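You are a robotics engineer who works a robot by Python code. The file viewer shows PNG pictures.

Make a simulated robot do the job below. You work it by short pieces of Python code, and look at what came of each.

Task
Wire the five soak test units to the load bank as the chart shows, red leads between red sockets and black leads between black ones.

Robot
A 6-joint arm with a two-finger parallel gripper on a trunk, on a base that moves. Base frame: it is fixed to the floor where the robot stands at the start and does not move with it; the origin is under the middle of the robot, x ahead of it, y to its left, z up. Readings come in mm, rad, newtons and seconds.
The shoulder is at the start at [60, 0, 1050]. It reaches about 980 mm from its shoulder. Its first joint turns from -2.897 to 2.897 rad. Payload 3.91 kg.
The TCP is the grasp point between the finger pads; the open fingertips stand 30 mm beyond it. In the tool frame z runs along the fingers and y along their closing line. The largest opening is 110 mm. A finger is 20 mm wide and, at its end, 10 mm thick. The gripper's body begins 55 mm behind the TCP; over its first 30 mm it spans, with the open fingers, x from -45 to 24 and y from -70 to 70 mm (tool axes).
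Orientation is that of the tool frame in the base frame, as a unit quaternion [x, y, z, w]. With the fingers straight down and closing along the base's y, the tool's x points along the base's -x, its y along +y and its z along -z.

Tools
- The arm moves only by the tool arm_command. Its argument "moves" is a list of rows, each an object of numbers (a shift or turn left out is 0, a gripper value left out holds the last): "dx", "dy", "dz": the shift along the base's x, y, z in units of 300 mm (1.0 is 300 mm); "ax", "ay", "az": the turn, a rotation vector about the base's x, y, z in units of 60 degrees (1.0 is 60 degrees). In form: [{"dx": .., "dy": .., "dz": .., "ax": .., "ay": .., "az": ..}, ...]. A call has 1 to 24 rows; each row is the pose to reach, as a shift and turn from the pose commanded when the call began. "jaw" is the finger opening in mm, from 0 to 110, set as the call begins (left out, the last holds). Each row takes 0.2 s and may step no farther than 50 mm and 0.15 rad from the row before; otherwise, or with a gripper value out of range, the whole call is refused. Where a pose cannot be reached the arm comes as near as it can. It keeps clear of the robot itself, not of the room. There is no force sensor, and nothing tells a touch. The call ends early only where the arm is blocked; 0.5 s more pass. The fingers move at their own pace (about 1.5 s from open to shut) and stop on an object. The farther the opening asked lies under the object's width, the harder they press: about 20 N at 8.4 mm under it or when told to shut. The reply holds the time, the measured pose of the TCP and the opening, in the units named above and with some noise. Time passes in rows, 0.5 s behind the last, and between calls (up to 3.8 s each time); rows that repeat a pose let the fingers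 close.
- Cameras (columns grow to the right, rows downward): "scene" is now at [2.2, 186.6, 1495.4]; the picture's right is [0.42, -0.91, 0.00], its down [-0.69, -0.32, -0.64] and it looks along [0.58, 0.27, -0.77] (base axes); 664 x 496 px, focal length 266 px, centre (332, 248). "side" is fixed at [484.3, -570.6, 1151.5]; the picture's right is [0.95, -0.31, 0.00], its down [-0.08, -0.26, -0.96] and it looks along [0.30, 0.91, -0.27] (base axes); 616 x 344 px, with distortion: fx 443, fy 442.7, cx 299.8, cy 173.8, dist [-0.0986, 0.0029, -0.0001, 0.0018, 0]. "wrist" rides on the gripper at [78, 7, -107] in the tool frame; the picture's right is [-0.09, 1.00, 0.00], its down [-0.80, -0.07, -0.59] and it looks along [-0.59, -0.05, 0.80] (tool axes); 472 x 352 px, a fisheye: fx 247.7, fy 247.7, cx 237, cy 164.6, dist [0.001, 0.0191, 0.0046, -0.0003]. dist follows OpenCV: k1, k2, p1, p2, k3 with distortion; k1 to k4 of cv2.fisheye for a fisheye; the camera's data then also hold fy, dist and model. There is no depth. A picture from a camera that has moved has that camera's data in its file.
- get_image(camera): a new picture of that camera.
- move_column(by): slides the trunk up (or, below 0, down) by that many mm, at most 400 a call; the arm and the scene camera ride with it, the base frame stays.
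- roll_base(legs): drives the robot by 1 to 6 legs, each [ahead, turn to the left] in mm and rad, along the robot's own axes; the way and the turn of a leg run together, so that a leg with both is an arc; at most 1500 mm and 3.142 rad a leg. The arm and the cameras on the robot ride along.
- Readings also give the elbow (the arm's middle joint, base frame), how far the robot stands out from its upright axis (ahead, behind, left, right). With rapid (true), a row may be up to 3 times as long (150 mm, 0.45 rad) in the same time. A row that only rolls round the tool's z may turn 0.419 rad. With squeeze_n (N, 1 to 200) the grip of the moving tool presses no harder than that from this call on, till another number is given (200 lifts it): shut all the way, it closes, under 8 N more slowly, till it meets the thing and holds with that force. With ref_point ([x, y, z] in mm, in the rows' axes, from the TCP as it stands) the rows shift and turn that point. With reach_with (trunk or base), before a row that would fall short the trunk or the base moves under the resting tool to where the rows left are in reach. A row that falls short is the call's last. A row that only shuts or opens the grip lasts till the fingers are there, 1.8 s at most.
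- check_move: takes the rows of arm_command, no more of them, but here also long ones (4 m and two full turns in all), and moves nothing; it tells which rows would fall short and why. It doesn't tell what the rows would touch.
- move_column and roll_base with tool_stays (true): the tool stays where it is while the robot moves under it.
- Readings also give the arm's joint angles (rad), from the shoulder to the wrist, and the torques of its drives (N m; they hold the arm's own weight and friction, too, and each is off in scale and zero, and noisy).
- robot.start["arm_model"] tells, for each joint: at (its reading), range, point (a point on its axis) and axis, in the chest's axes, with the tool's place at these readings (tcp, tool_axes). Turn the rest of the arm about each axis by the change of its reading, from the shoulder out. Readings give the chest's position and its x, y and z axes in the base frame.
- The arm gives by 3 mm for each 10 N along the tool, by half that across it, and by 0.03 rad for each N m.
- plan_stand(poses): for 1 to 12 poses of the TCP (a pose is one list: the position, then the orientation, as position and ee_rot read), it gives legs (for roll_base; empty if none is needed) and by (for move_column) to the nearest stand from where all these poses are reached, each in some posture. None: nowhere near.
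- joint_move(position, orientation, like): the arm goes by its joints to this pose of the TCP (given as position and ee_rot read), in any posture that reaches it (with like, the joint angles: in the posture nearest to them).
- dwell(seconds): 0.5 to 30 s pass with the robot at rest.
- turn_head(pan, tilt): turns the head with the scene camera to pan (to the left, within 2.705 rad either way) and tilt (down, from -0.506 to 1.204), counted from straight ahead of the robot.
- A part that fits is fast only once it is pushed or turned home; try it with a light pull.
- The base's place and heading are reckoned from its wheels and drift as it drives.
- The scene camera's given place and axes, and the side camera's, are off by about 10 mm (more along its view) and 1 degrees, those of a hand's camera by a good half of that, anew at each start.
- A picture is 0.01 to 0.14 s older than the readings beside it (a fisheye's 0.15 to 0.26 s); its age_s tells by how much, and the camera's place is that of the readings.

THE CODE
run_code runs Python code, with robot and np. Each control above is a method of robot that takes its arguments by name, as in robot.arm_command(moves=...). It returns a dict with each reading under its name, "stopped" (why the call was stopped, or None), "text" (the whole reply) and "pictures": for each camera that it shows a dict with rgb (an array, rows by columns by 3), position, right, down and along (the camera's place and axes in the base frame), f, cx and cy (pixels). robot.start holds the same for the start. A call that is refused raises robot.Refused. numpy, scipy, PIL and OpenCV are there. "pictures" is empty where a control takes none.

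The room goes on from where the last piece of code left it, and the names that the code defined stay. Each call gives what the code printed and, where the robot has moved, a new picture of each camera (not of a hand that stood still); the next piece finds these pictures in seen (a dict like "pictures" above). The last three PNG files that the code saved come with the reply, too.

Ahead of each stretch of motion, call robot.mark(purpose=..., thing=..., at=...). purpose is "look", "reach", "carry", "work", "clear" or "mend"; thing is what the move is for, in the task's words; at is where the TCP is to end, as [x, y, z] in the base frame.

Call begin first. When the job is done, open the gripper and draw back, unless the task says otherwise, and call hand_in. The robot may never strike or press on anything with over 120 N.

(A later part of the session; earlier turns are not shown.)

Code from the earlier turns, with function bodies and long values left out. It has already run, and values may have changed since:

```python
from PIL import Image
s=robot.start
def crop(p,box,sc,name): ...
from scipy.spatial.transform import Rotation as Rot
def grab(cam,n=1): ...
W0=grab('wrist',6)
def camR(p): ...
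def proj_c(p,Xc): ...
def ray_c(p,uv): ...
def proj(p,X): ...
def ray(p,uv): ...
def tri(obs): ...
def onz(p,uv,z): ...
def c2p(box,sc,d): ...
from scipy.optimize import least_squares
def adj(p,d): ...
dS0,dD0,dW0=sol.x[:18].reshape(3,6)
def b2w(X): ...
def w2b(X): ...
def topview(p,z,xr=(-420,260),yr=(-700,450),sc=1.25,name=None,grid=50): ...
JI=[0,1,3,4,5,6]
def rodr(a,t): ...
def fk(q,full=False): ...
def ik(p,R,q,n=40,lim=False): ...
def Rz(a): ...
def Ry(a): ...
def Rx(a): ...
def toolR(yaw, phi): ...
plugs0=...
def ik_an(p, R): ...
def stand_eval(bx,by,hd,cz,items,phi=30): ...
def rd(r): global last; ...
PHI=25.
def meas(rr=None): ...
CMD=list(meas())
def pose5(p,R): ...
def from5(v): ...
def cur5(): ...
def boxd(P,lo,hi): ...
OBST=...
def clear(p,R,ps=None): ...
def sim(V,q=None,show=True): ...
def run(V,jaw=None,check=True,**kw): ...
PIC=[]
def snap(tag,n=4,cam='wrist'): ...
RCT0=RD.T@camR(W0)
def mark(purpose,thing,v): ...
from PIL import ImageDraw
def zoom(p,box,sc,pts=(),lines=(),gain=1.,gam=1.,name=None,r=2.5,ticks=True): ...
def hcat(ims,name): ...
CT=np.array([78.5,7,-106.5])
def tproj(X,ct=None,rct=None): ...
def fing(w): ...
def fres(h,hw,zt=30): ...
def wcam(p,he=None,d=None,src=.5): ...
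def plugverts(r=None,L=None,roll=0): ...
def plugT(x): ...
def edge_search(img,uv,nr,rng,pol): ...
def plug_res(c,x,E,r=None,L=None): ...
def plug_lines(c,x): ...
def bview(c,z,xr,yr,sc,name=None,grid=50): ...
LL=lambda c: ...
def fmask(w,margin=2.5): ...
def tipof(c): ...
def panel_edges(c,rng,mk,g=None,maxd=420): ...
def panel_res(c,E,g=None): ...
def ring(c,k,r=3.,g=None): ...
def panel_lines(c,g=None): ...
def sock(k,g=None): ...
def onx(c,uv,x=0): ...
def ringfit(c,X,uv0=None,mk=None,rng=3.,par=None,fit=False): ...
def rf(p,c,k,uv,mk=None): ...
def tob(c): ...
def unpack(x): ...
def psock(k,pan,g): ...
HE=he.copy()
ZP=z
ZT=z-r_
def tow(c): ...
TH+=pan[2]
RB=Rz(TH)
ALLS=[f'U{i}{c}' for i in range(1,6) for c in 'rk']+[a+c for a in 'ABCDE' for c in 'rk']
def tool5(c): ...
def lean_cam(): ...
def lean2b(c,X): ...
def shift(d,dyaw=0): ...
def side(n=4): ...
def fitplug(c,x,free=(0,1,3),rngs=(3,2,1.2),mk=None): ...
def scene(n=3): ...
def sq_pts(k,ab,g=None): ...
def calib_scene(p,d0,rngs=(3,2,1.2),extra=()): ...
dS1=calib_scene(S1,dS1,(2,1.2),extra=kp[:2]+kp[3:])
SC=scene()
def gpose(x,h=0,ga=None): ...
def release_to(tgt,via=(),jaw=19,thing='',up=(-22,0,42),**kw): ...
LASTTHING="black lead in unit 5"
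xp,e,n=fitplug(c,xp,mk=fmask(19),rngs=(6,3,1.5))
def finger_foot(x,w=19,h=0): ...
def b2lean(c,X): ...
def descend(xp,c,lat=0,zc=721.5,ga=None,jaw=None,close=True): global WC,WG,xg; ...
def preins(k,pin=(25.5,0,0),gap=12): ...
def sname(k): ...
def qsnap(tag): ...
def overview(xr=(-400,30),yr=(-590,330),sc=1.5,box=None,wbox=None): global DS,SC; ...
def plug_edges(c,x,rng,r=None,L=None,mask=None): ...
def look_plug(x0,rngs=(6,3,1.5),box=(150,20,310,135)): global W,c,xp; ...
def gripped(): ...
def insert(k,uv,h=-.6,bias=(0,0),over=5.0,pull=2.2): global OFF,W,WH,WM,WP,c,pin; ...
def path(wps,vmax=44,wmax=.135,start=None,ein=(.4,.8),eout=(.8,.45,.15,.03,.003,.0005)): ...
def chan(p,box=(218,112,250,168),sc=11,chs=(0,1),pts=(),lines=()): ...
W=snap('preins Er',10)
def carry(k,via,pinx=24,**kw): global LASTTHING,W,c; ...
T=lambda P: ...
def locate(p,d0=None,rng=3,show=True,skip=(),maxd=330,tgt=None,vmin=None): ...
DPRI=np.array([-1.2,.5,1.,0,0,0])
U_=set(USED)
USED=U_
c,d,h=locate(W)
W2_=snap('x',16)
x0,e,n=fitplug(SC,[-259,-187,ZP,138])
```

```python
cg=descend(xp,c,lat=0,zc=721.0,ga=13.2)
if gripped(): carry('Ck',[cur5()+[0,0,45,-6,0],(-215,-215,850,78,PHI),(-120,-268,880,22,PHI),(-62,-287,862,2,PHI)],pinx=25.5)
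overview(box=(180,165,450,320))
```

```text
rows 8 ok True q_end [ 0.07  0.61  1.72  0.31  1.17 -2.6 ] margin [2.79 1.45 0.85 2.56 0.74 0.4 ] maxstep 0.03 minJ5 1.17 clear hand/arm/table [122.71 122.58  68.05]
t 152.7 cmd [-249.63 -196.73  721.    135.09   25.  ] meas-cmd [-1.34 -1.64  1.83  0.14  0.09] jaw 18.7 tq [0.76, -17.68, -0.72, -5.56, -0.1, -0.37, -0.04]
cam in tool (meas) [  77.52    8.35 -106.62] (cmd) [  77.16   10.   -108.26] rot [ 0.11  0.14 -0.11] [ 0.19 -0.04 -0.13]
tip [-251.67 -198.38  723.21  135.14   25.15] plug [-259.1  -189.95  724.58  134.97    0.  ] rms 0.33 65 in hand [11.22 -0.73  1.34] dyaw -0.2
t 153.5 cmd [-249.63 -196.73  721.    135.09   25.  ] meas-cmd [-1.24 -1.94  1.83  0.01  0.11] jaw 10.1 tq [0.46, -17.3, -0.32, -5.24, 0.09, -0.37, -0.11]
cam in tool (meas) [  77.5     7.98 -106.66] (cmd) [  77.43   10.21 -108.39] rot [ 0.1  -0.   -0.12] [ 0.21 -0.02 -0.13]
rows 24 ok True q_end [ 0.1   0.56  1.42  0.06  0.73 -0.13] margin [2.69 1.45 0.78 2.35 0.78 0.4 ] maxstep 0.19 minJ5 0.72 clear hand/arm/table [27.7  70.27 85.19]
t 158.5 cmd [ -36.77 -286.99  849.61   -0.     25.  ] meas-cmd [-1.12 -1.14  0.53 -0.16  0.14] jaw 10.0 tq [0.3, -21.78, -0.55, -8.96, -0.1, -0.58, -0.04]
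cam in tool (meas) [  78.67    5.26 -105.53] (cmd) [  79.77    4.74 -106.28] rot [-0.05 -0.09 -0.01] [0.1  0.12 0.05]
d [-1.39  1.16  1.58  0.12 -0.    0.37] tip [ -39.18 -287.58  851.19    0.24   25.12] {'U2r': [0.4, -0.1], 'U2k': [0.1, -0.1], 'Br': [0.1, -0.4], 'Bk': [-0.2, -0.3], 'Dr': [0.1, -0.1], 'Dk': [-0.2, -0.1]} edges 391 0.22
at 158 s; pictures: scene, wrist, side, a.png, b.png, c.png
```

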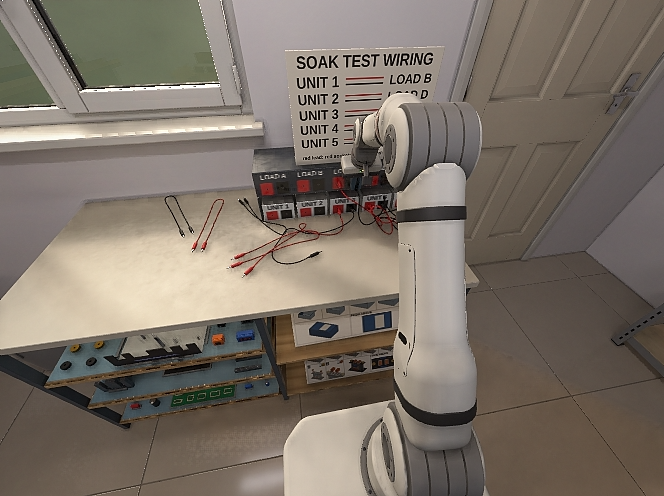

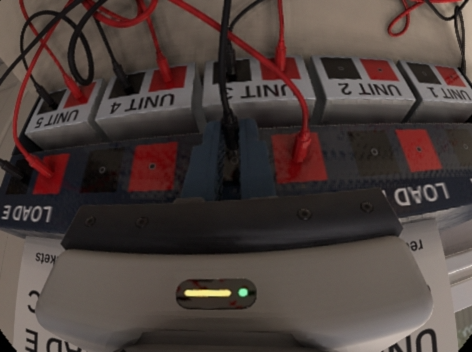

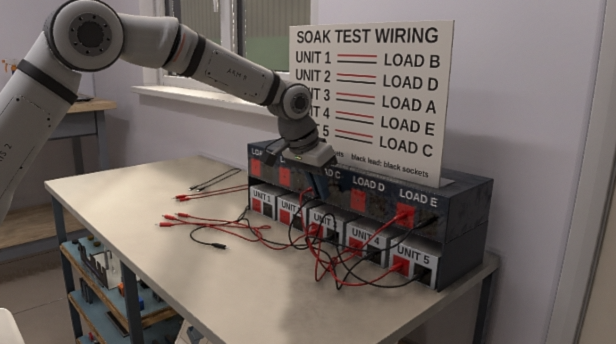

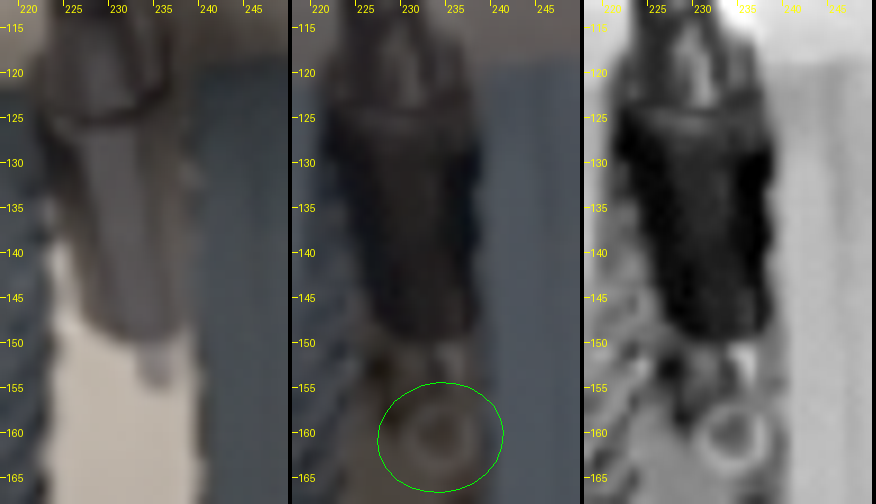

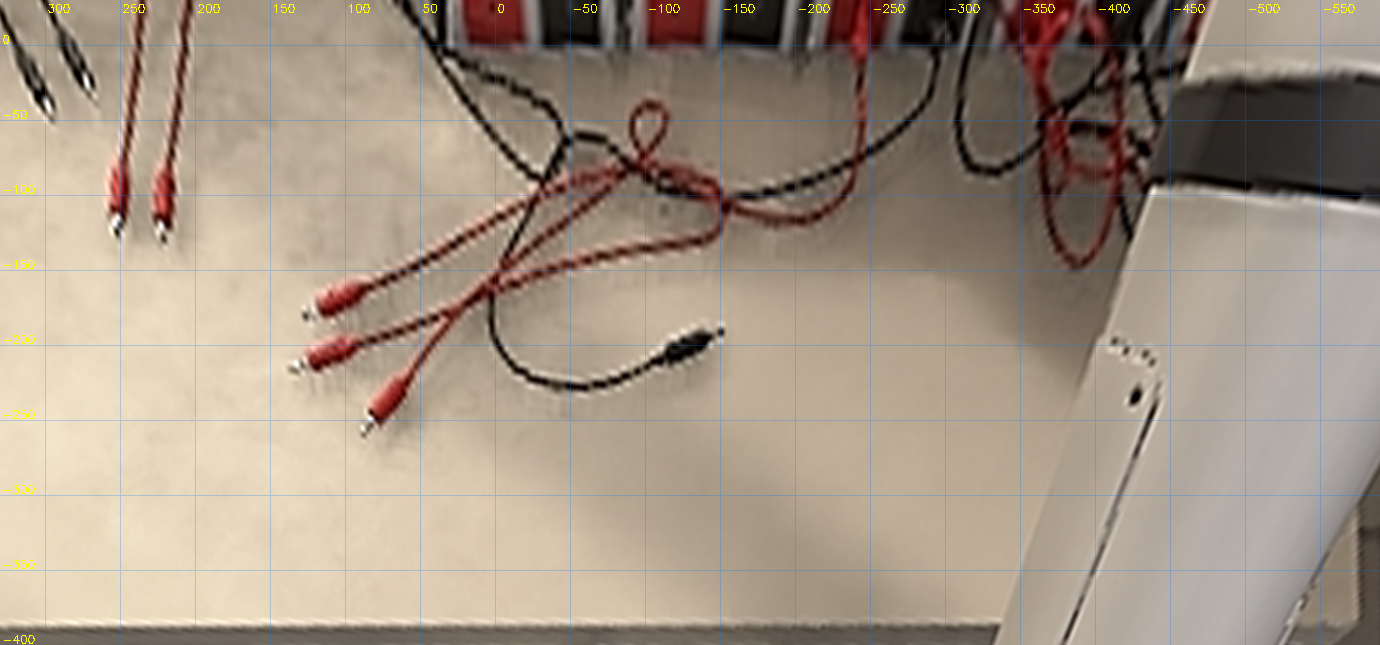

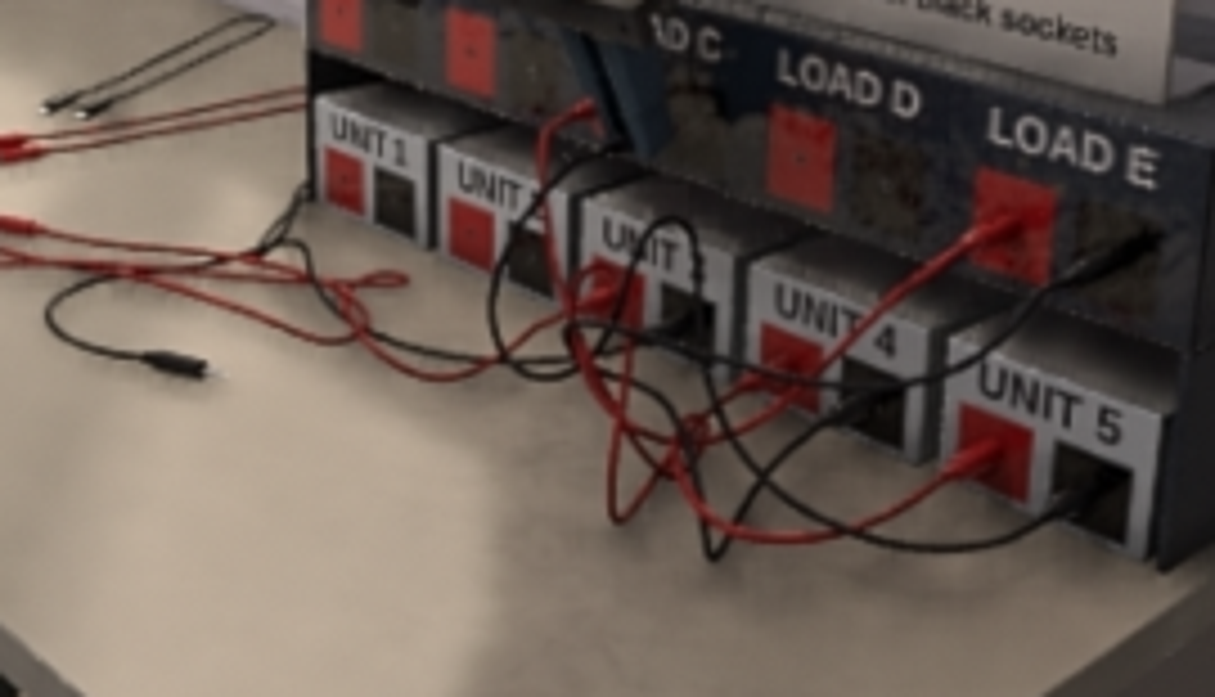

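```python
print(insert('Ck',(235.1,152.7),-.3,over=5.5))
SC=scene(8); zoom(SC,(150,180,330,290),7,name='b.png');
```

```text
d [-1.39  1.16  1.58  0.12 -0.    0.37] tip [ -39.18 -287.58  851.19    0.24   25.12] {'U2r': [0.4, -0.1], 'U2k': [0.1, -0.1], 'Br': [0.1, -0.4], 'Bk': [-0.2, -0.3], 'Dr': [0.1, -0.1], 'Dk': [-0.2, -0.1]} edges 391 0.22
pin [25.21  0.19 -0.3 ] to go [13.68 -1.55 -1.17] OFF [-2.42 -0.59  1.59]
rows 7 ok True q_end [ 0.1   0.61  1.34  0.06  0.76 -0.12] margin [2.76 1.45 1.14 2.8  1.25 2.87] maxstep 0.02 minJ5 0.73 clear hand/arm/table [  9.42  52.09 195.39]
t 159.9 cmd [ -18.59 -288.54  848.34   -0.24   25.  ] meas-cmd [-3.69 -0.83  2.2   0.08  0.14] jaw 10.0 tq [0.78, -20.93, -0.62, -8.62, -0.04, -1.07, -0.09]
half: pin-hole [2.99 0.13 0.97] dtq5 -0.49
rows 6 ok True q_end [ 0.1   0.64  1.28  0.05  0.78 -0.12] margin [2.76 1.42 1.22 2.81 1.22 2.87] maxstep 0.02 minJ5 0.76 clear hand/arm/table [  0.    40.19 195.19]
t 161.2 cmd [  -6.69 -288.54  848.14   -0.24   25.  ] meas-cmd [-7.63 -1.    0.99 -0.08 -0.83] jaw 10.0 tq [-0.24, -21.63, -0.71, -12.77, 0.22, -3.84, 0.02]
home: pin-hole [9.95 0.27 0.86] dtq5 -3.26
rows 5 ok True q_end [ 0.1   0.62  1.31  0.05  0.78 -0.12] margin [2.76 1.42 1.25 2.81 1.21 2.88] maxstep 0.02 minJ5 0.78 clear hand/arm/table [  0.01  42.69 195.59]
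t 162.3 cmd [ -15.33 -288.54  849.5    -0.24   25.  ] meas-cmd [ 1.85 -0.9   0.89 -0.02  0.39] jaw 10.0 tq [0.43, -22.81, -0.95, -7.6, -0.01, 0.19, -0.06]
pull: pin-hole [9.92 0.3  0.92] dtq5 0.77
True
at 162 s; pictures: scene, wrist, side, a.png, b.png
```

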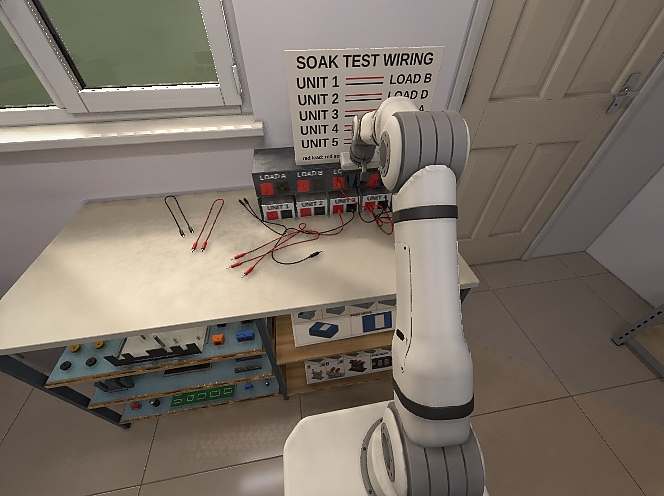

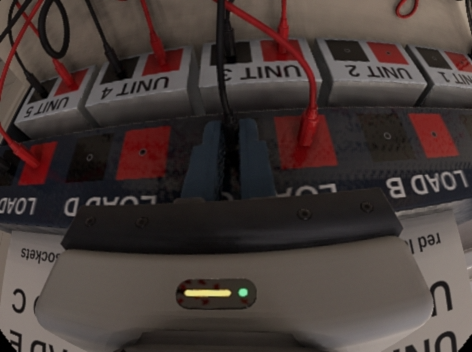

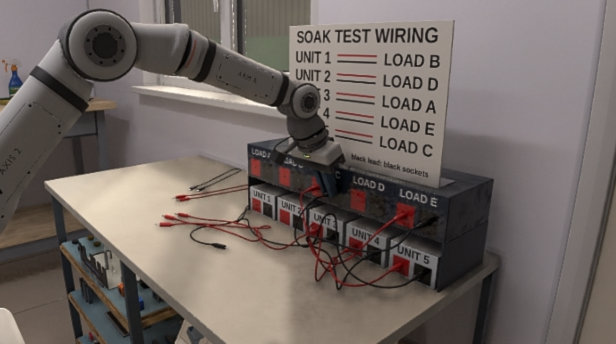

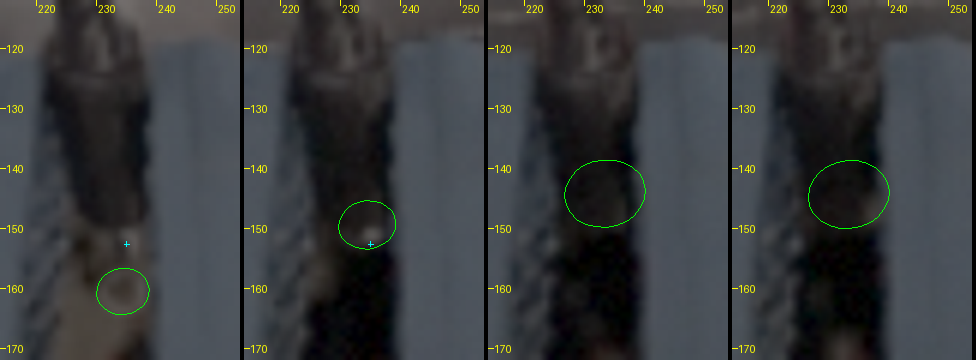

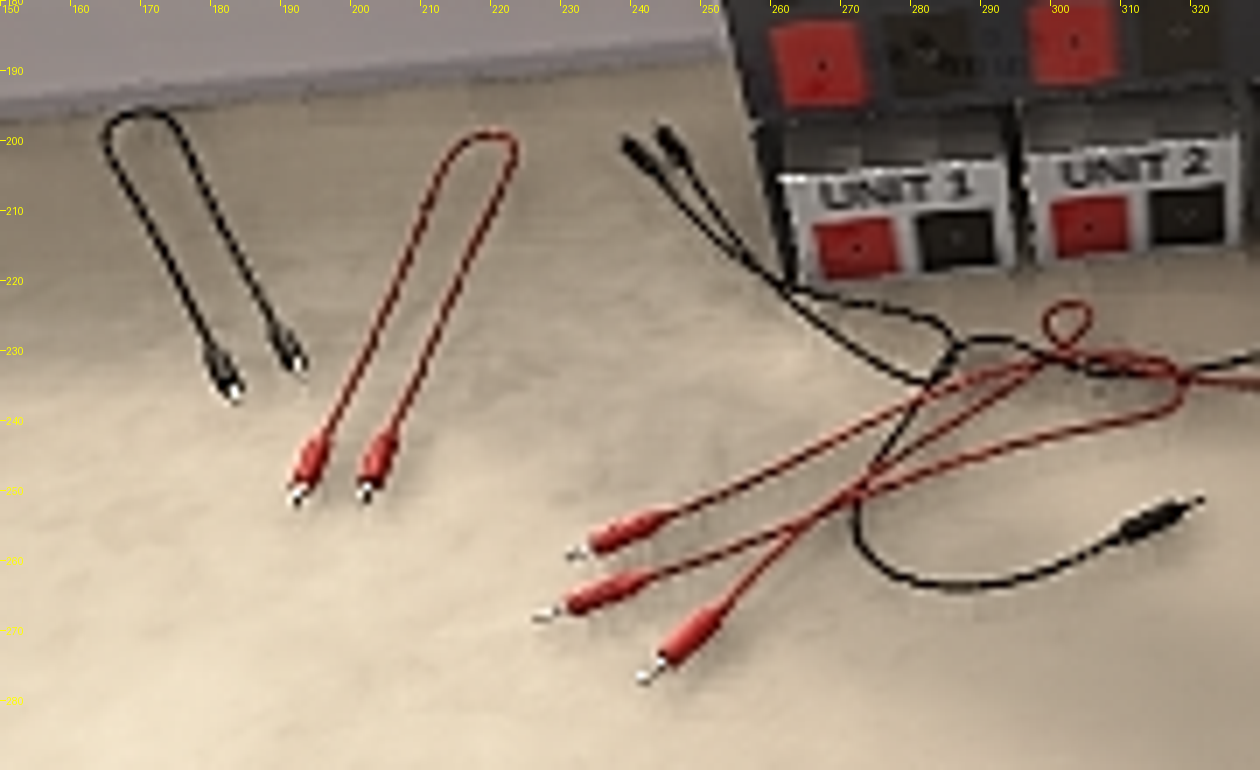

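```python
for nm,u,yaw in (('K2a',(239.3,199.6),30),('K2b',(244.3,198.3),22),('K1a',(182.6,236),-152),('K1b',(192.5,232),-152),('R1a',(192.6,249.8),175),('R1b',(202.6,249),175),('R2a',(234,258),110),('R2b',(231,267),110),('R3a',(244.5,274.5),140),('K3b',(318.5,252.7),-65)):
    x0,e,n=fitplug(SC,np.r_[onz(SC,u,ZP)[0],yaw],rngs=(2,1.2)); plugs0[nm]=x0; print(nm,x0,'%.2f'%e)
# hand width from the wrist picture
CTt=CT+HE[:3]; Rct=RCT0@Rot.from_rotvec(HE[3:6]).as_matrix()
for u in ((82,205),(380,188),(62,243),(402,228),(38,305),(433,290)):
    d=Rct@ray_c(W0,u)[0]; print(u,CTt+d*(24-CTt[0])/d[0])
# base outline from the scene picture
print('robot',w2b([*last['robot x, y, heading'][:2],0]),np.degrees(last['robot x, y, heading'][2]-TH))
for z_ in (250,350,450): print(z_,onz(SC,[(285,440),(284,470),(300,421),(375,405)],z_)[:,:2].ravel())
print('bank corner',onz(SC,[(263,221.5)],ZT),onz(SC,[(252.5,172.5),(252,149)],910))
def stand_eval2(bx,by,cz):
    out=[]
    for k in ['K1a','K1b','R1a','R1b','K2a','K2b','R2a','R3a','K3b','U2k','U1r','Dk','Ar']:
        v=gpose(plugs0[k]) if k in plugs0 else np.r_[sock(k)-[8,0,0],0,PHI]
        R=toolR(v[3],v[4]); q=ik_an(v[:3]-R[:,2]*30-[bx,by,cz],R); print(k,q)
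stand_eval2(-700,115,855)
```

```text
K2a [142.56 127.92 724.58  28.34   0.  ] 0.18
K2b [151.11 110.38 724.58  27.29   0.  ] 0.36
K1a [ -30.54  304.64  724.58 -157.25    0.  ] 0.29
K1b [ -19.54  275.81  724.58 -151.05    0.  ] 0.53
R1a [-111.43  251.22  724.58  176.13    0.  ] 0.44
R1b [-116.47  221.47  724.58  172.53    0.  ] 0.62
R2a [-180.19  114.15  724.58  125.1     0.  ] 0.60
R2b [-213.64  122.53  724.58  115.34    0.  ] 0.51
R3a [-248.1    80.28  724.58  132.32    0.  ] 0.43
K3b [-196.31 -140.29  724.58  -68.58    0.  ] 0.34
(82, 205) [ 24.   -51.82 -55.7 ]
(380, 188) [ 24.    53.3  -55.92]
(62, 243) [ 24.   -51.42 -73.42]
(402, 228) [ 24.    53.02 -73.39]
(38, 305) [ 24.   -49.24 -95.6 ]
(433, 290) [ 24.    53.11 -93.89]
robot [-793.41 -230.1     0.  ] 0.13884378355280944
250 [-569.78   36.56 -646.37   42.37 -523.77  -16.39 -518.01 -284.82]
350 [-590.36   24.84 -659.76   30.1  -548.67  -23.15 -543.45 -266.37]
450 [-610.94   13.11 -673.15   17.82 -573.57  -29.9  -568.89 -247.93]
bank corner [[  1.27  36.4  719.84]] [[  5.43  34.6  910.  ]
 [182.93  45.22 910.  ]]
K1a [-0.32  1.15  0.65 -0.03  1.78  3.06]
K1b [-0.29  1.15  0.64 -0.09  1.77  2.93]
R1a [-0.2   0.82  1.3   0.11  1.44 -2.91]
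R1b [-0.14  0.79  1.36  0.12  1.41 -2.91]
K2a [ 0.06  0.91  1.13  0.33  0.75 -0.76]
K2b [ 0.08  0.93  1.08  0.32  0.78 -0.75]
R2a [ 0.17  0.56  1.8   0.34  1.12 -2.56]
R3a [ 0.25  0.47  1.97  0.27  1.09 -2.73]
K3b [ 0.36  0.37  2.14 -0.8   0.46  1.53]
U2k [ 0.49  0.68  1.51  0.37  0.59 -0.76]
U1r [ 0.21  0.56  1.74  0.22  0.42 -0.39]
Dk None
Ar [ 0.21  0.43  1.63  0.15  0.66 -0.31]
at 162 s; pictures: none, as the robot has not moved
```

```python
GP=np.array([[x,y,z] for x,ys,z in [(10,(-25,25),30),(-10,(-25,25),30),(24,(-54,0,54),-55),(-24,(-54,54),-55),(-45,(-20,20),-58),(-45,(-20,20),-92),(24,(-54,54),-105),(-24,(-54,54),-105),(95,(-8,28),-105),(108,(-8,28),-125),(70,(-8,28),-110),(85,(-8,28),-140)] for y in ys])
stand_eval2(-690,100,925)
# window sill: front top edge, seen by the scene camera from two places
a1=tob(adj(s['pictures']['scene'],dS0)); 
for u0,u1 in (((326,132),(263,127)),((326,139),(263,135)),((318,116),(254,115))):
    print(tri([(a1,np.array(u0,float)),(SC,np.array(u1,float))]))
```

```text
K1a [-0.34  1.2   0.74 -0.02  1.64  3.09]
K1b [-0.31  1.2   0.74 -0.08  1.63  2.96]
R1a [-0.22  0.9   1.36  0.13  1.3  -2.91]
R1b [-0.17  0.87  1.42  0.13  1.27 -2.91]
K2a [ 0.04  0.97  1.22  0.39  0.61 -0.81]
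K2b [ 0.06  0.99  1.17  0.37  0.63 -0.8 ]
R2a [ 0.15  0.66  1.86  0.38  0.96 -2.61]
R3a [ 0.22  0.58  2.04  0.31  0.91 -2.77]
K3b [ 0.33  0.5   2.2  -1.18  0.35  1.97]
U2k [ 0.48  0.75  1.61  0.48  0.43 -0.88]
U1r [ 0.19  0.65  1.82  0.32  0.26 -0.48]
Dk [ 0.77  1.01  0.78  0.34  1.06 -0.9 ]
Ar [ 0.19  0.48  1.76  0.17  0.48 -0.33]
(array([ 130.65,  -14.94, 1003.  ]), [array([-1. ,  0.6]), array([ 1.1, -0.7])])
(array([109.64, -13.48, 986.32]), [array([-1.3,  0.8]), array([ 1.4, -1. ])])
(array([ 259.79,   18.37, 1002.6 ]), [array([-1.3,  0.8]), array([ 1.3, -0.9])])
at 162 s; pictures: none, as the robot has not moved
```

```python
def joints_b(l=None):
    l=l or last; C=np.array(l['chest position']); Rc=np.array(l['chest axes']).T; p,R,ps,ax=fk(np.array(l['joint angles'])[JI],True)
    return w2b(ps@Rc.T+C),ax@Rc.T@RB
ps,ax=joints_b(); DS=side(4)
def circ(cn,a,r):
    e1=np.cross(a,[0,0,1.]); e1/=np.linalg.norm(e1); e2=np.cross(a,e1); t=np.linspace(0,2*np.pi,30); return cn+r*(np.outer(np.cos(t),e1)+np.outer(np.sin(t),e2))
L=lambda c:[proj(c,circ(ps[4]+ax[4]*o,ax[4],45)) for o in(-50,50)]
Pp=lambda c:[proj(c,ps[4]+np.outer([-70,-60,-50,-40,0,40,50,60,70],ax[4]))]
hcat([zoom(DS,(250,65,350,170),6,lines=L(DS),pts=Pp(DS)),zoom(SC,(325,95,410,185),7,lines=L(SC),pts=Pp(SC))],'a.png')
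sl=lambda c:[proj(c,np.c_[np.full(30,x),np.linspace(-15,1200,30),np.full(30,z)]) for x,z in((130,1003),(130,975))]
hcat([zoom(DS,(140,60,300,135),4.5,lines=sl(DS)),zoom(SC,(130,90,280,160),4.5,lines=sl(SC))],'b.png')
```

```text
at 162 s; pictures: a.png, b.png
```

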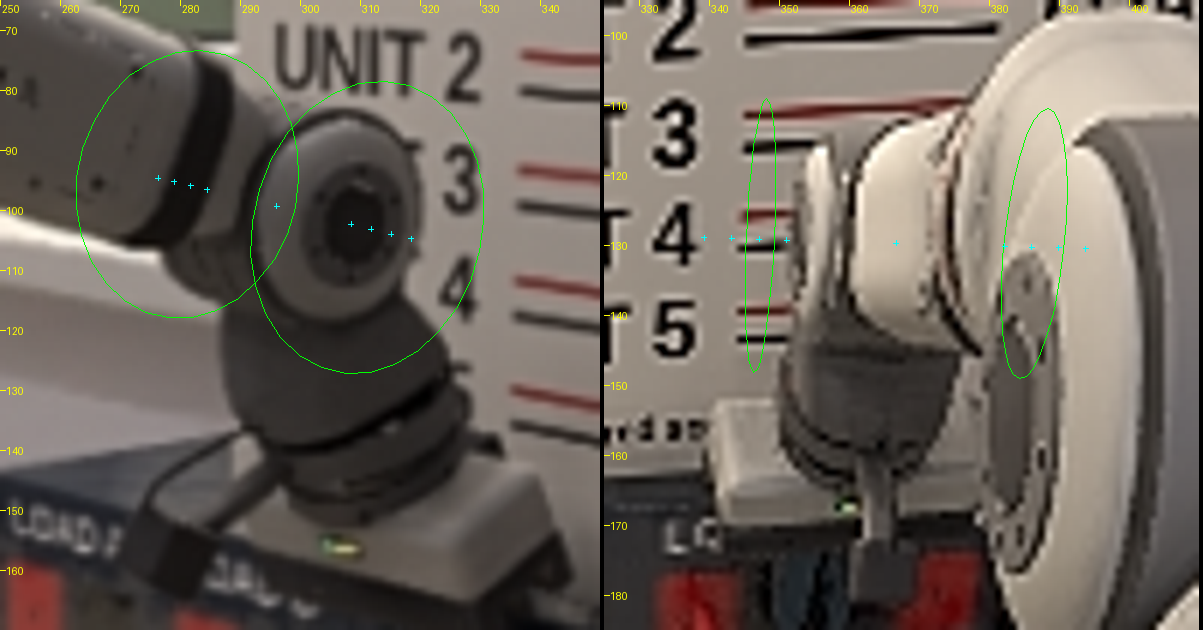

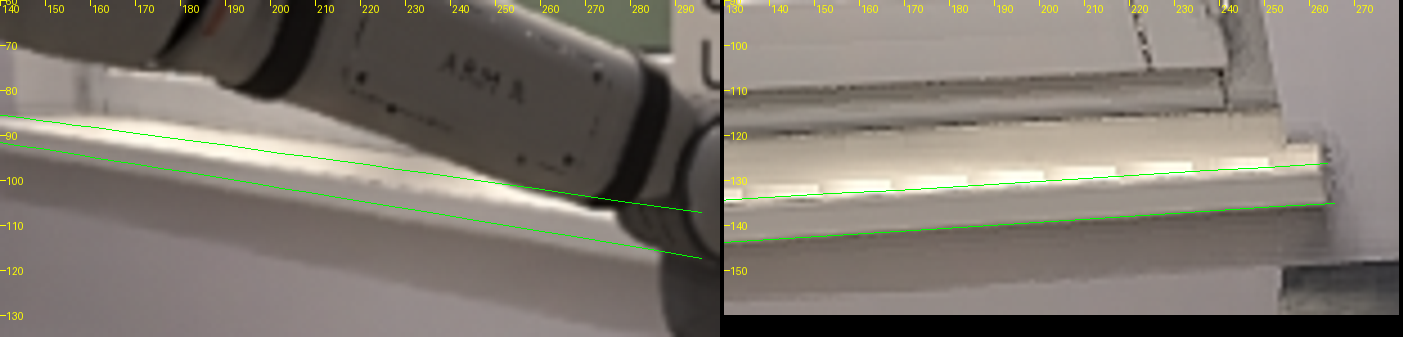

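```python
OBST[3]=([165,-20,955],[400,2000,995])
def clear(p,R,ps=None):
    P=w2b(GP@R.T+p); c=min(boxd(P,*o).min() for o in OBST); ca=1e9
    if ps is not None:
        A=w2b(np.r_[np.linspace(ps[2],ps[4],8),np.linspace(ps[4],p-R[:,2]*125,3)]); ca=min(boxd(A,*o).min() for o in OBST)-47
    return c,ca,P[4:,2].min()-ZT
ims=[]
for t_ in (9.7,95.6,151.0):
    p=[q for q in PIC if abs(q['last']['time_s']-t_)<.05][0]
    im=Image.fromarray(bview(wcam(p),0,(-1500,-200),(-600,900),.32,grid=200)); d=ImageDraw.Draw(im)
    d.rectangle([(900-460)*.32,(-200+430)*.32,(900+580)*.32,(-200+1150)*.32],outline=(255,0,0)); ims.append(im)
hcat(ims,'a.png')
```

```text
at 162 s; pictures: a.png
```

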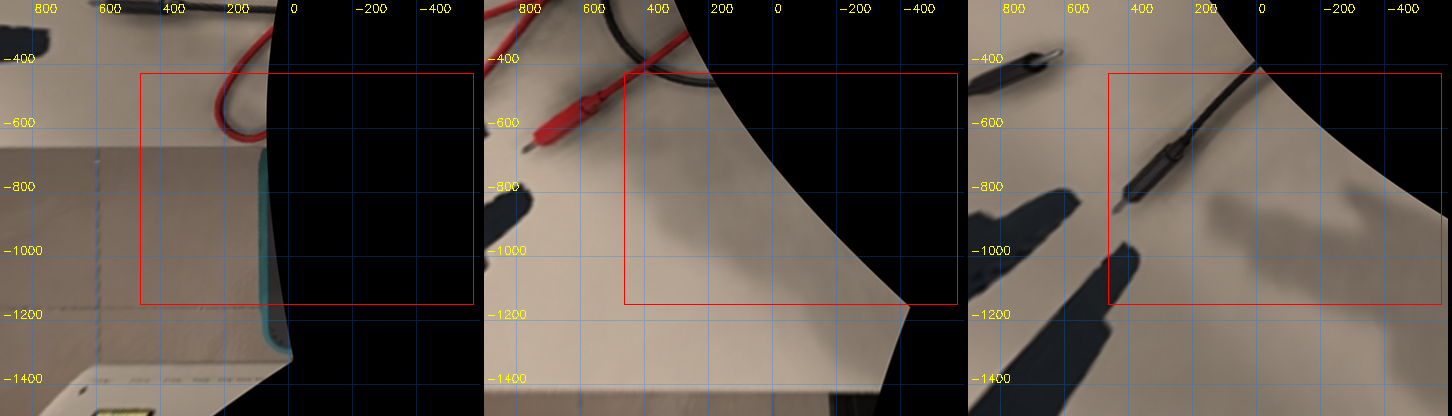

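```python
v0=cur5(); a=v0+[-22,0,42,0,0]
mark('clear',LASTTHING,a); run([v0],jaw=19,check=False)
park=(-170,-30,875,12,PHI)
mark('reach','black lead for unit 2',park); run(path([a,(-125,-190,900,5,PHI),park],eout=(.7,.3,.08)))
pre=dict(last); Wa=snap('park0'); 
r=robot.roll_base(legs=[[0,1.568],[227,0],[160,-1.571]],tool_stays=True); rd(r); print(r['stopped'],r['text'])
print('robot',w2b([*last['robot x, y, heading'][:2],0]),np.degrees(last['robot x, y, heading'][2]-TH),pose5(*meas()),cur5())
```

```text
t 163.1 cmd [ -15.33 -288.54  849.5    -0.24   25.  ] meas-cmd [-2.44  0.09  1.99  0.07 -0.1 ] jaw 19.0 tq [0.74, -22.3, -0.31, -8.92, 0.01, -0.57, -0.1]
rows 11 ok True q_end [-0.36  0.3   1.76 -0.11  0.66  0.22] margin [2.5  1.45 0.8  2.76 1.18 2.78] maxstep 0.14 minJ5 0.66 clear hand/arm/table [ 12.03  65.7  212.48]
t 165.8 cmd [-170.  -30.  875.   12.   25.] meas-cmd [-0.69  0.8   0.29  0.02 -0.11] jaw 19.0 tq [0.32, -16.36, -0.53, -8.6, 0.0, -0.54, -0.06]
cam in tool (meas) [  79.46    4.45 -106.23] (cmd) [  79.55    5.71 -106.84] rot [-0.02 -0.05 -0.04] [-0.11  0.05  0.18]
None time_s: 196.3
position: [563.9, 448.8, 903.3]
ee_rot: [-0.312, 0.925, 0.071, 0.205]
gripper_width: 19.0
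joint angles: [0.353, 0.031, 0.0, 2.101, 0.377, 0.667, -0.817]
joint torques: [0.46, -10.41, -0.92, -8.07, 0.17, -0.56, -0.05]
elbow: [160.8, 364.8, 1253.2]
trunk travel left (down, up): [-280.0, 330.0]
robot x, y, heading: [58.3, 336.2, 0.444]
stands out: [529.0, 260.0, 263.0, 263.0]
chest position: [59.7, 334.3, 855.3]
chest axes: [[0.9032, 0.4292, 0.0], [-0.4292, 0.9032, 0.0], [0.0, 0.0, 1.0]]
head pan, tilt: [-0.148, 0.752]
robot [-700.73   85.91    0.  ] 0.7118015786836331 [-182.01  -20.45  876.12   12.59   25.06] [-170.  -30.  875.   12.   25.]
at 196 s; pictures: scene, wrist, side
```

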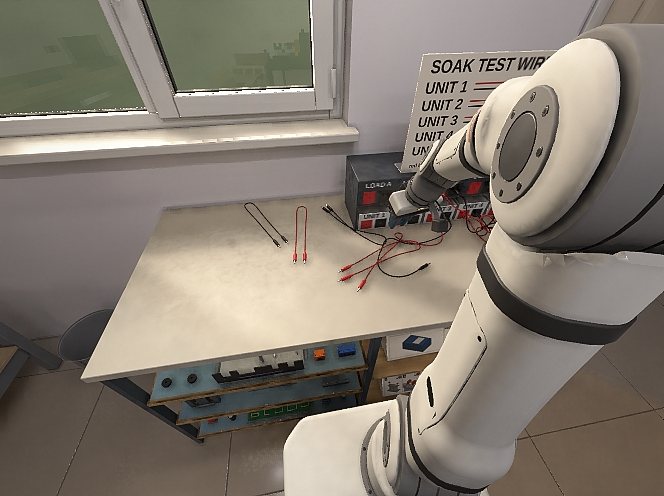

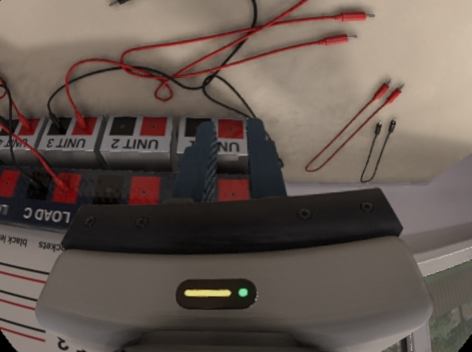

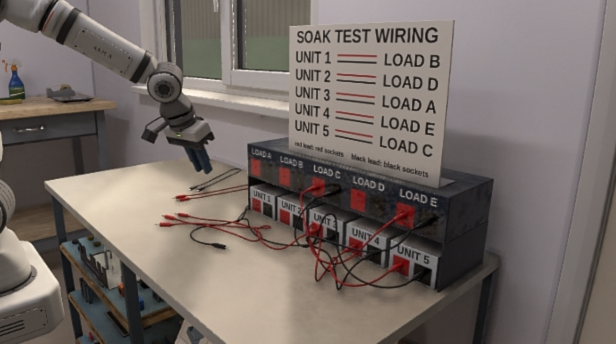

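```python
CMD[0],CMD[1]=meas(); Wb=snap('park1',6)
ho={'U1r':(230,129),'U2r':(153,127),'U2k':(123,126),'Ar':(234,193),'Br':(145,190)}
so=least_squares(lambda d:np.r_[np.concatenate([(proj(wcam(Wb,None,d),sock(k))[0]-u)/1. for k,u in ho.items()]),d[:3]/[20,20,1.5],d[3:]/[.003,.003,.03]],np.zeros(6)); print(so.x*[1,1,1,57.3,57.3,57.3],so.fun[:10])
DPRI=so.x.copy()
for i in range(3): c,d,h=locate(Wb,DPRI,maxd=420,show=i==2); DPRI=d.copy(); DPRI[2:5]=[1.2,0,0]
zoom(Wb,(0,90,300,215),4.5,lines=panel_lines(c),gam=.8,name='a.png');
DPRI=np.array([-1.5,2,1.3,0,0,0]); ca,da,_=locate(Wa,maxd=420)
```

```text
cam in tool (meas) [  79.72    5.07 -105.47] (cmd) [  79.72    5.07 -105.47] rot [-0.01 -0.03 -0.09] [-0.01 -0.03 -0.09]
[ 8.95 -2.43  2.09  0.04 -0.07 -0.41] [ 1.2  -0.25  0.87 -0.68 -0.23 -0.02 -0.55  0.71 -1.11  1.26]
d [ 7.87 -2.44  1.21  0.05 -0.21 -0.37] tip [-174.15  -23.9   876.64   12.22   25.27] {'U1r': [0.1, 0.0], 'U2r': [0.1, 0.1], 'U2k': [-0.2, 0.1], 'Br': [-0.0, -0.2], 'Bk': [-0.0, -0.0]} edges 0 -1.00
d [-3.13  2.16  1.49  0.07 -0.14 -0.01] tip [-173.89  -28.26  876.47   12.02   25.04] {'U1r': [0.1, 0.0], 'U2r': [0.1, 0.1], 'U2k': [-0.2, 0.2], 'Br': [0.0, -0.1], 'Bk': [-0.1, -0.1]} edges 0 -1.00
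at 196 s; pictures: a.png
```

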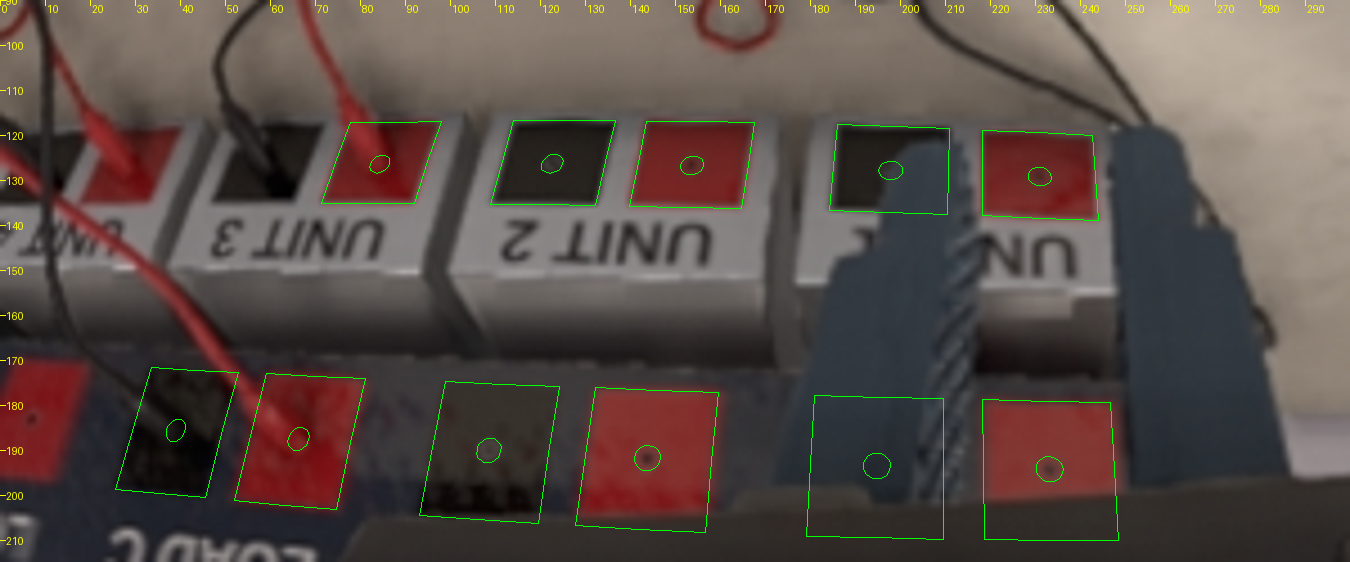

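```python
Wt=meas()[0]; t_=w2b(Wt); TH=TH+np.radians(.36); RB=Rz(TH); OB=Wt-RB@(t_+[11.0,-2.9,0])
DPRI=np.array([-1.5,.5,1.3,0,0,0]); c,d,h=locate(Wb,maxd=420); OFF=np.array([-2.2,-.3,1.5])
print('robot',w2b([*last['robot x, y, heading'][:2],0]),cur5())
Sp=grab('scene',8); dS1=calib_scene(Sp,dS1,(2.5,1.5,1.2),extra=[]); SC=tob(adj(Sp,dS1))
for nm in ('K2a','K2b','K1a','K1b','R1a','R1b','R2a','R2b','R3a','K3b'):
    x0,e,n=fitplug(SC,plugs0[nm][:4],rngs=(2,1.5,1.2)); print(nm,x0,'%.2f'%e,x0[:4]-plugs0[nm][:4]); plugs0[nm]=x0
wall=[proj(SC,np.array([[0,37,ZT],[190,37,ZT],[190,37,910],[0,37,910],[0,37,ZT]]))]
zoom(SC,(305,145,405,255),9,lines=wall+plug_lines(SC,plugs0['K2a'])[:1]+plug_lines(SC,plugs0['K2b'])[:1],name='a.png');
```

```text
d [-2.84  0.38  1.37  0.06 -0.15 -0.  ] tip [-173.9   -23.97  876.78   12.22   25.21] {'U1r': [0.1, -0.0], 'U2r': [0.1, 0.1], 'U2k': [-0.2, 0.1], 'Br': [-0.0, -0.2], 'Bk': [-0.1, -0.0]} edges 0 -1.00
robot [-689.03   86.19    0.  ] [-170.99  -23.43  876.12   12.23   25.06]
scene d [ -3.89   9.61 -13.92  -0.42   0.47   0.84] 0.3984951643827167 427
K2a [144.56 129.06 724.58  29.82   0.  ] 0.33 [1.99 1.14 0.   1.48]
K2b [152.88 111.46 724.58  26.02   0.  ] 0.31 [ 1.77  1.09  0.   -1.27]
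K1a [ -32.16  303.91  724.58 -153.08    0.  ] 0.41 [-1.62 -0.73  0.    4.18]
K1b [ -23.8   274.12  724.58 -154.      0.  ] 0.20 [-4.27 -1.68  0.   -2.95]
R1a [-115.28  253.82  724.58  168.27    0.  ] 0.58 [-3.85  2.6   0.   -7.86]
R1b [-117.09  223.48  724.58  172.93    0.  ] 0.37 [-0.62  2.    0.    0.41]
R2a [-177.28  117.61  724.58  115.42    0.  ] 0.42 [ 2.92  3.46  0.   -9.68]
R2b [-211.5   124.36  724.58  103.67    0.  ] 0.63 [  2.14   1.84   0.   -11.67]
R3a [-247.89   78.9   724.58  140.81    0.  ] 0.71 [ 0.21 -1.38  0.    8.49]
K3b [-196.48 -137.73  724.58  -64.11    0.  ] 0.26 [-0.17  2.56  0.    4.47]
at 196 s; pictures: a.png
```

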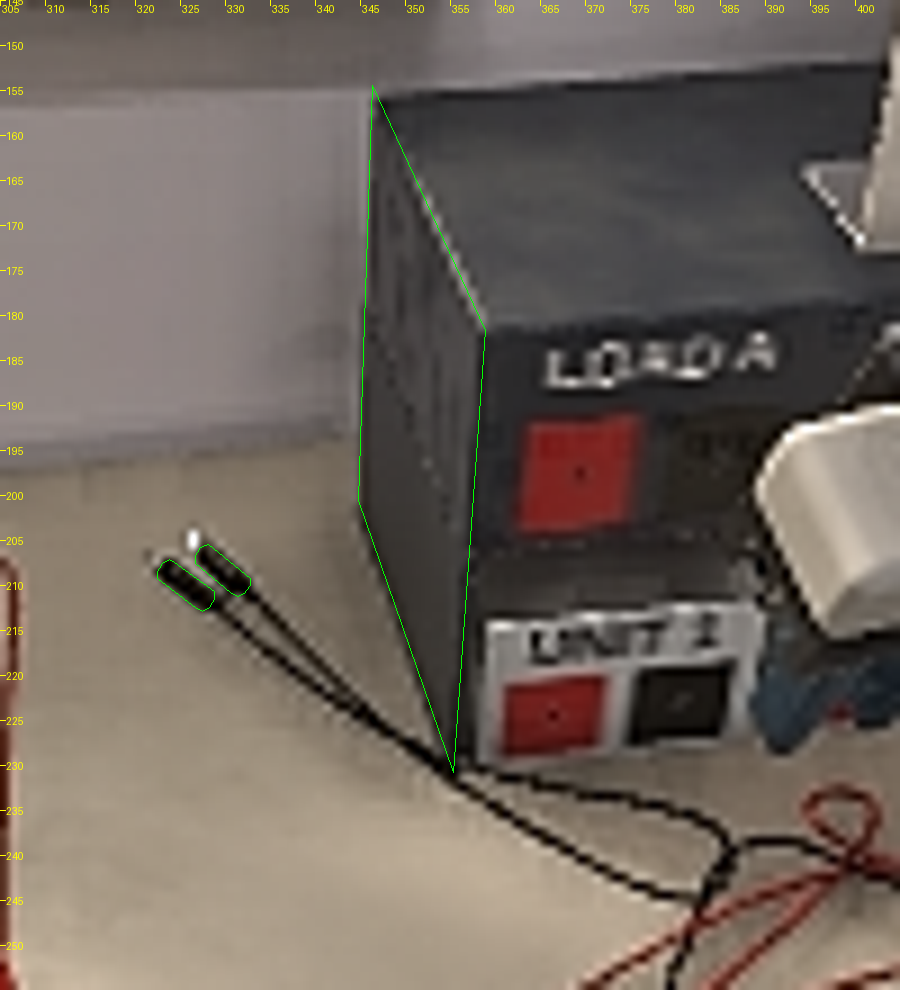

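```python
def latp(g,l):
    g=np.array(g,float); a=np.radians(g[3]); g[:2]+=l*np.array([-np.sin(a),np.cos(a)]); return g
x0=plugs0['K2a']; g=latp(gpose(x0,30),22.7); g[:3]-=[-1.2,-.8,0]
V=path([(-70,115,842,22,PHI),(55,146,790,28,PHI),g]); sim(V)
g2=g.copy(); g2[2]=ZP; sim([g2],sim(V,show=False)[1][-1])
mark('reach','black lead for unit 2',g2); run(V,jaw=56)
W=snap('pre K2a',8); c=wcam(W); mk=fmask(56)
xa,e,n=fitplug(c,x0[:4],mk=mk,rngs=(3,2,1.2)); print(xa,e,n); xb,e,n=fitplug(c,plugs0['K2b'][:4],mk=mk,rngs=(3,2,1.2)); print(xb,e,n,tool5(c),last['gripper_width'])
zoom(W,(150,50,310,150),7,lines=plug_lines(c,xa)+plug_lines(c,xb),gam=.7,name='a.png');
```

```text
rows 15 ok True q_end [-0.01  0.82  1.22  0.31  0.74 -0.7 ] margin [2.51 1.24 0.46 2.49 1.27 2.18] maxstep 0.14 minJ5 0.59 clear hand/arm/table [ 19.3   20.19 101.64]
rows 1 ok True q_end [-0.01  0.86  1.24  0.33  0.69 -0.72] margin [2.85 1.2  1.18 2.53 1.27 2.28] maxstep 0.05 minJ5 0.69 clear hand/arm/table [19.3  14.51 71.64]
rows 15 ok True q_end [-0.01  0.82  1.22  0.31  0.74 -0.7 ] margin [2.51 1.24 0.46 2.49 1.27 2.18] maxstep 0.14 minJ5 0.59 clear hand/arm/table [ 19.3   20.19 101.64]
t 199.4 cmd [123.62 143.34 754.58  29.82  25.  ] meas-cmd [ 0.51 -0.02 -0.28 -0.26 -0.04] jaw 55.8 tq [1.1, -26.03, -0.52, -8.06, 0.24, -0.67, -0.07]
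cam in tool (meas) [  79.22    6.45 -105.93] (cmd) [  78.83    6.8  -105.53] rot [ 0.08  0.02 -0.04] [ 0.05  0.26 -0.14]
[144.84 127.1  724.58  28.71   0.  ] 0.29248564789069087 64
[151.7  108.3  724.58  23.1    0.  ] 0.47049726946419723 63 [124.16 142.97 753.98  29.54  25.  ] 55.8
at 199 s; pictures: scene, wrist, side, a.png
```

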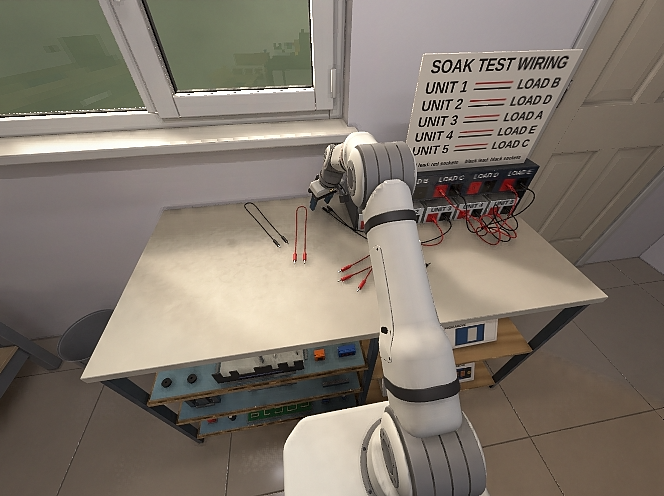

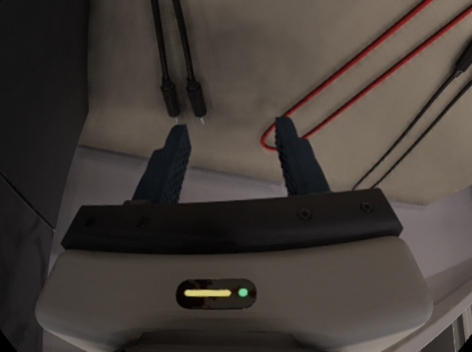

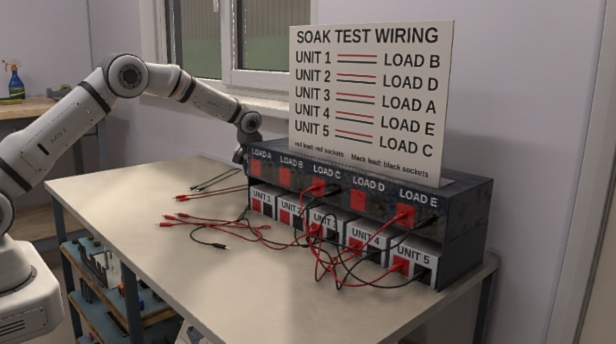

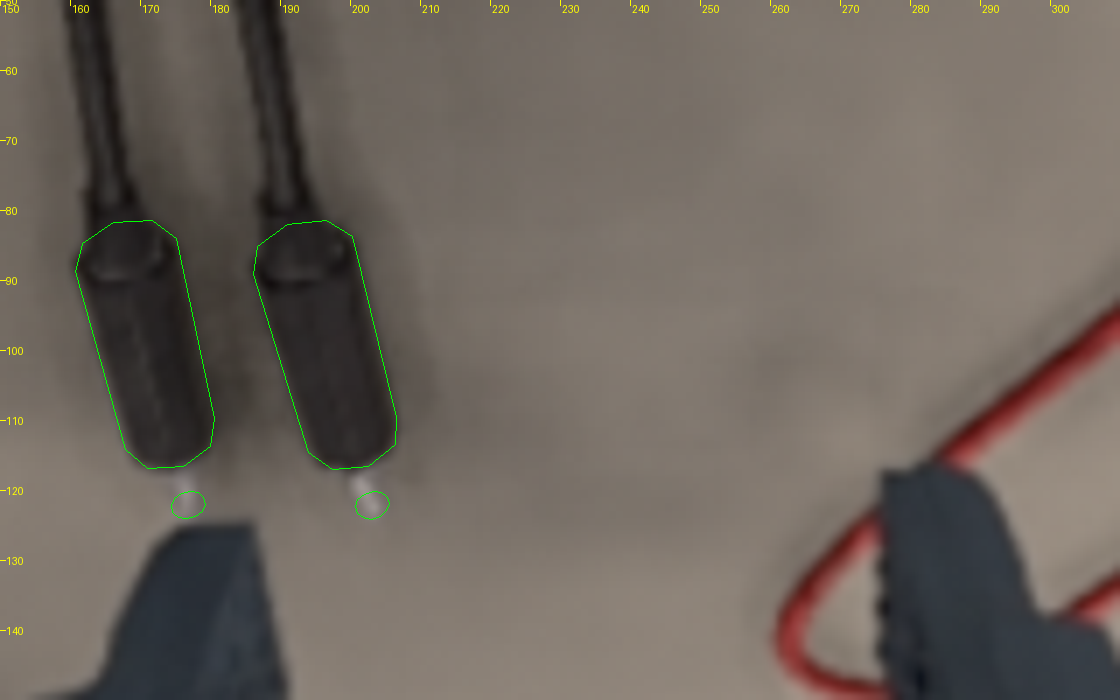

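```python
LC=lean_cam(); fy=onz(LC,(186.0,124.5),-4.0)[0]; print('finger corner in lean frame',fy, onz(LC,(276,117.2),-4.0)[0])
lat=-fy[1]-5.3; off=tool5(c)-cur5(); g=latp(gpose(xa,0,13),lat); g[:2]-=off[:2]+[-.6,-.3]; g[3]-=off[3]; g[2]=735
run(path([g],vmax=12)); W=snap('hover K2a',8); c=wcam(W)
xa,e,n=fitplug(c,xa[:4],mk=mk,rngs=(3,2,1.2)); print(xa,e,n,tool5(c)); t,R=plugT(xa)
print('K2a front/rear in hand',b2lean(c,t),b2lean(c,t-R[:,0]*27))
zoom(W,(145,85,235,170),10,lines=plug_lines(c,xa),gam=.55,name='a.png');
```

```text
finger corner in lean frame [ -7.99 -28.6   -4.  ] [-8.17 28.87 -4.  ]
rows 7 ok True q_end [-0.01  0.84  1.24  0.32  0.7  -0.7 ] margin [2.85 1.22 1.18 2.55 1.27 2.3 ] maxstep 0.02 minJ5 0.70 clear hand/arm/table [18.52 17.01 82.05]
t 200.9 cmd [122.3  141.95 735.    28.99  25.  ] meas-cmd [ 0.13  0.93 -0.7   0.11 -0.05] jaw 55.8 tq [1.02, -26.39, -0.37, -8.49, 0.13, -0.49, -0.04]
cam in tool (meas) [  79.47    6.33 -106.37] (cmd) [  79.15    7.12 -105.55] rot [ 0.08 -0.06 -0.16] [ 0.04 -0.06  0.06]
[143.6  127.28 724.58  28.22   0.  ] 0.40494724402862525 57 [122.26 142.51 734.13  29.09  25.  ]
K2a front/rear in hand [ 11.25 -23.66  -9.59] [-15.75 -23.25  -9.59]
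at 201 s; pictures: scene, wrist, side, a.png
```

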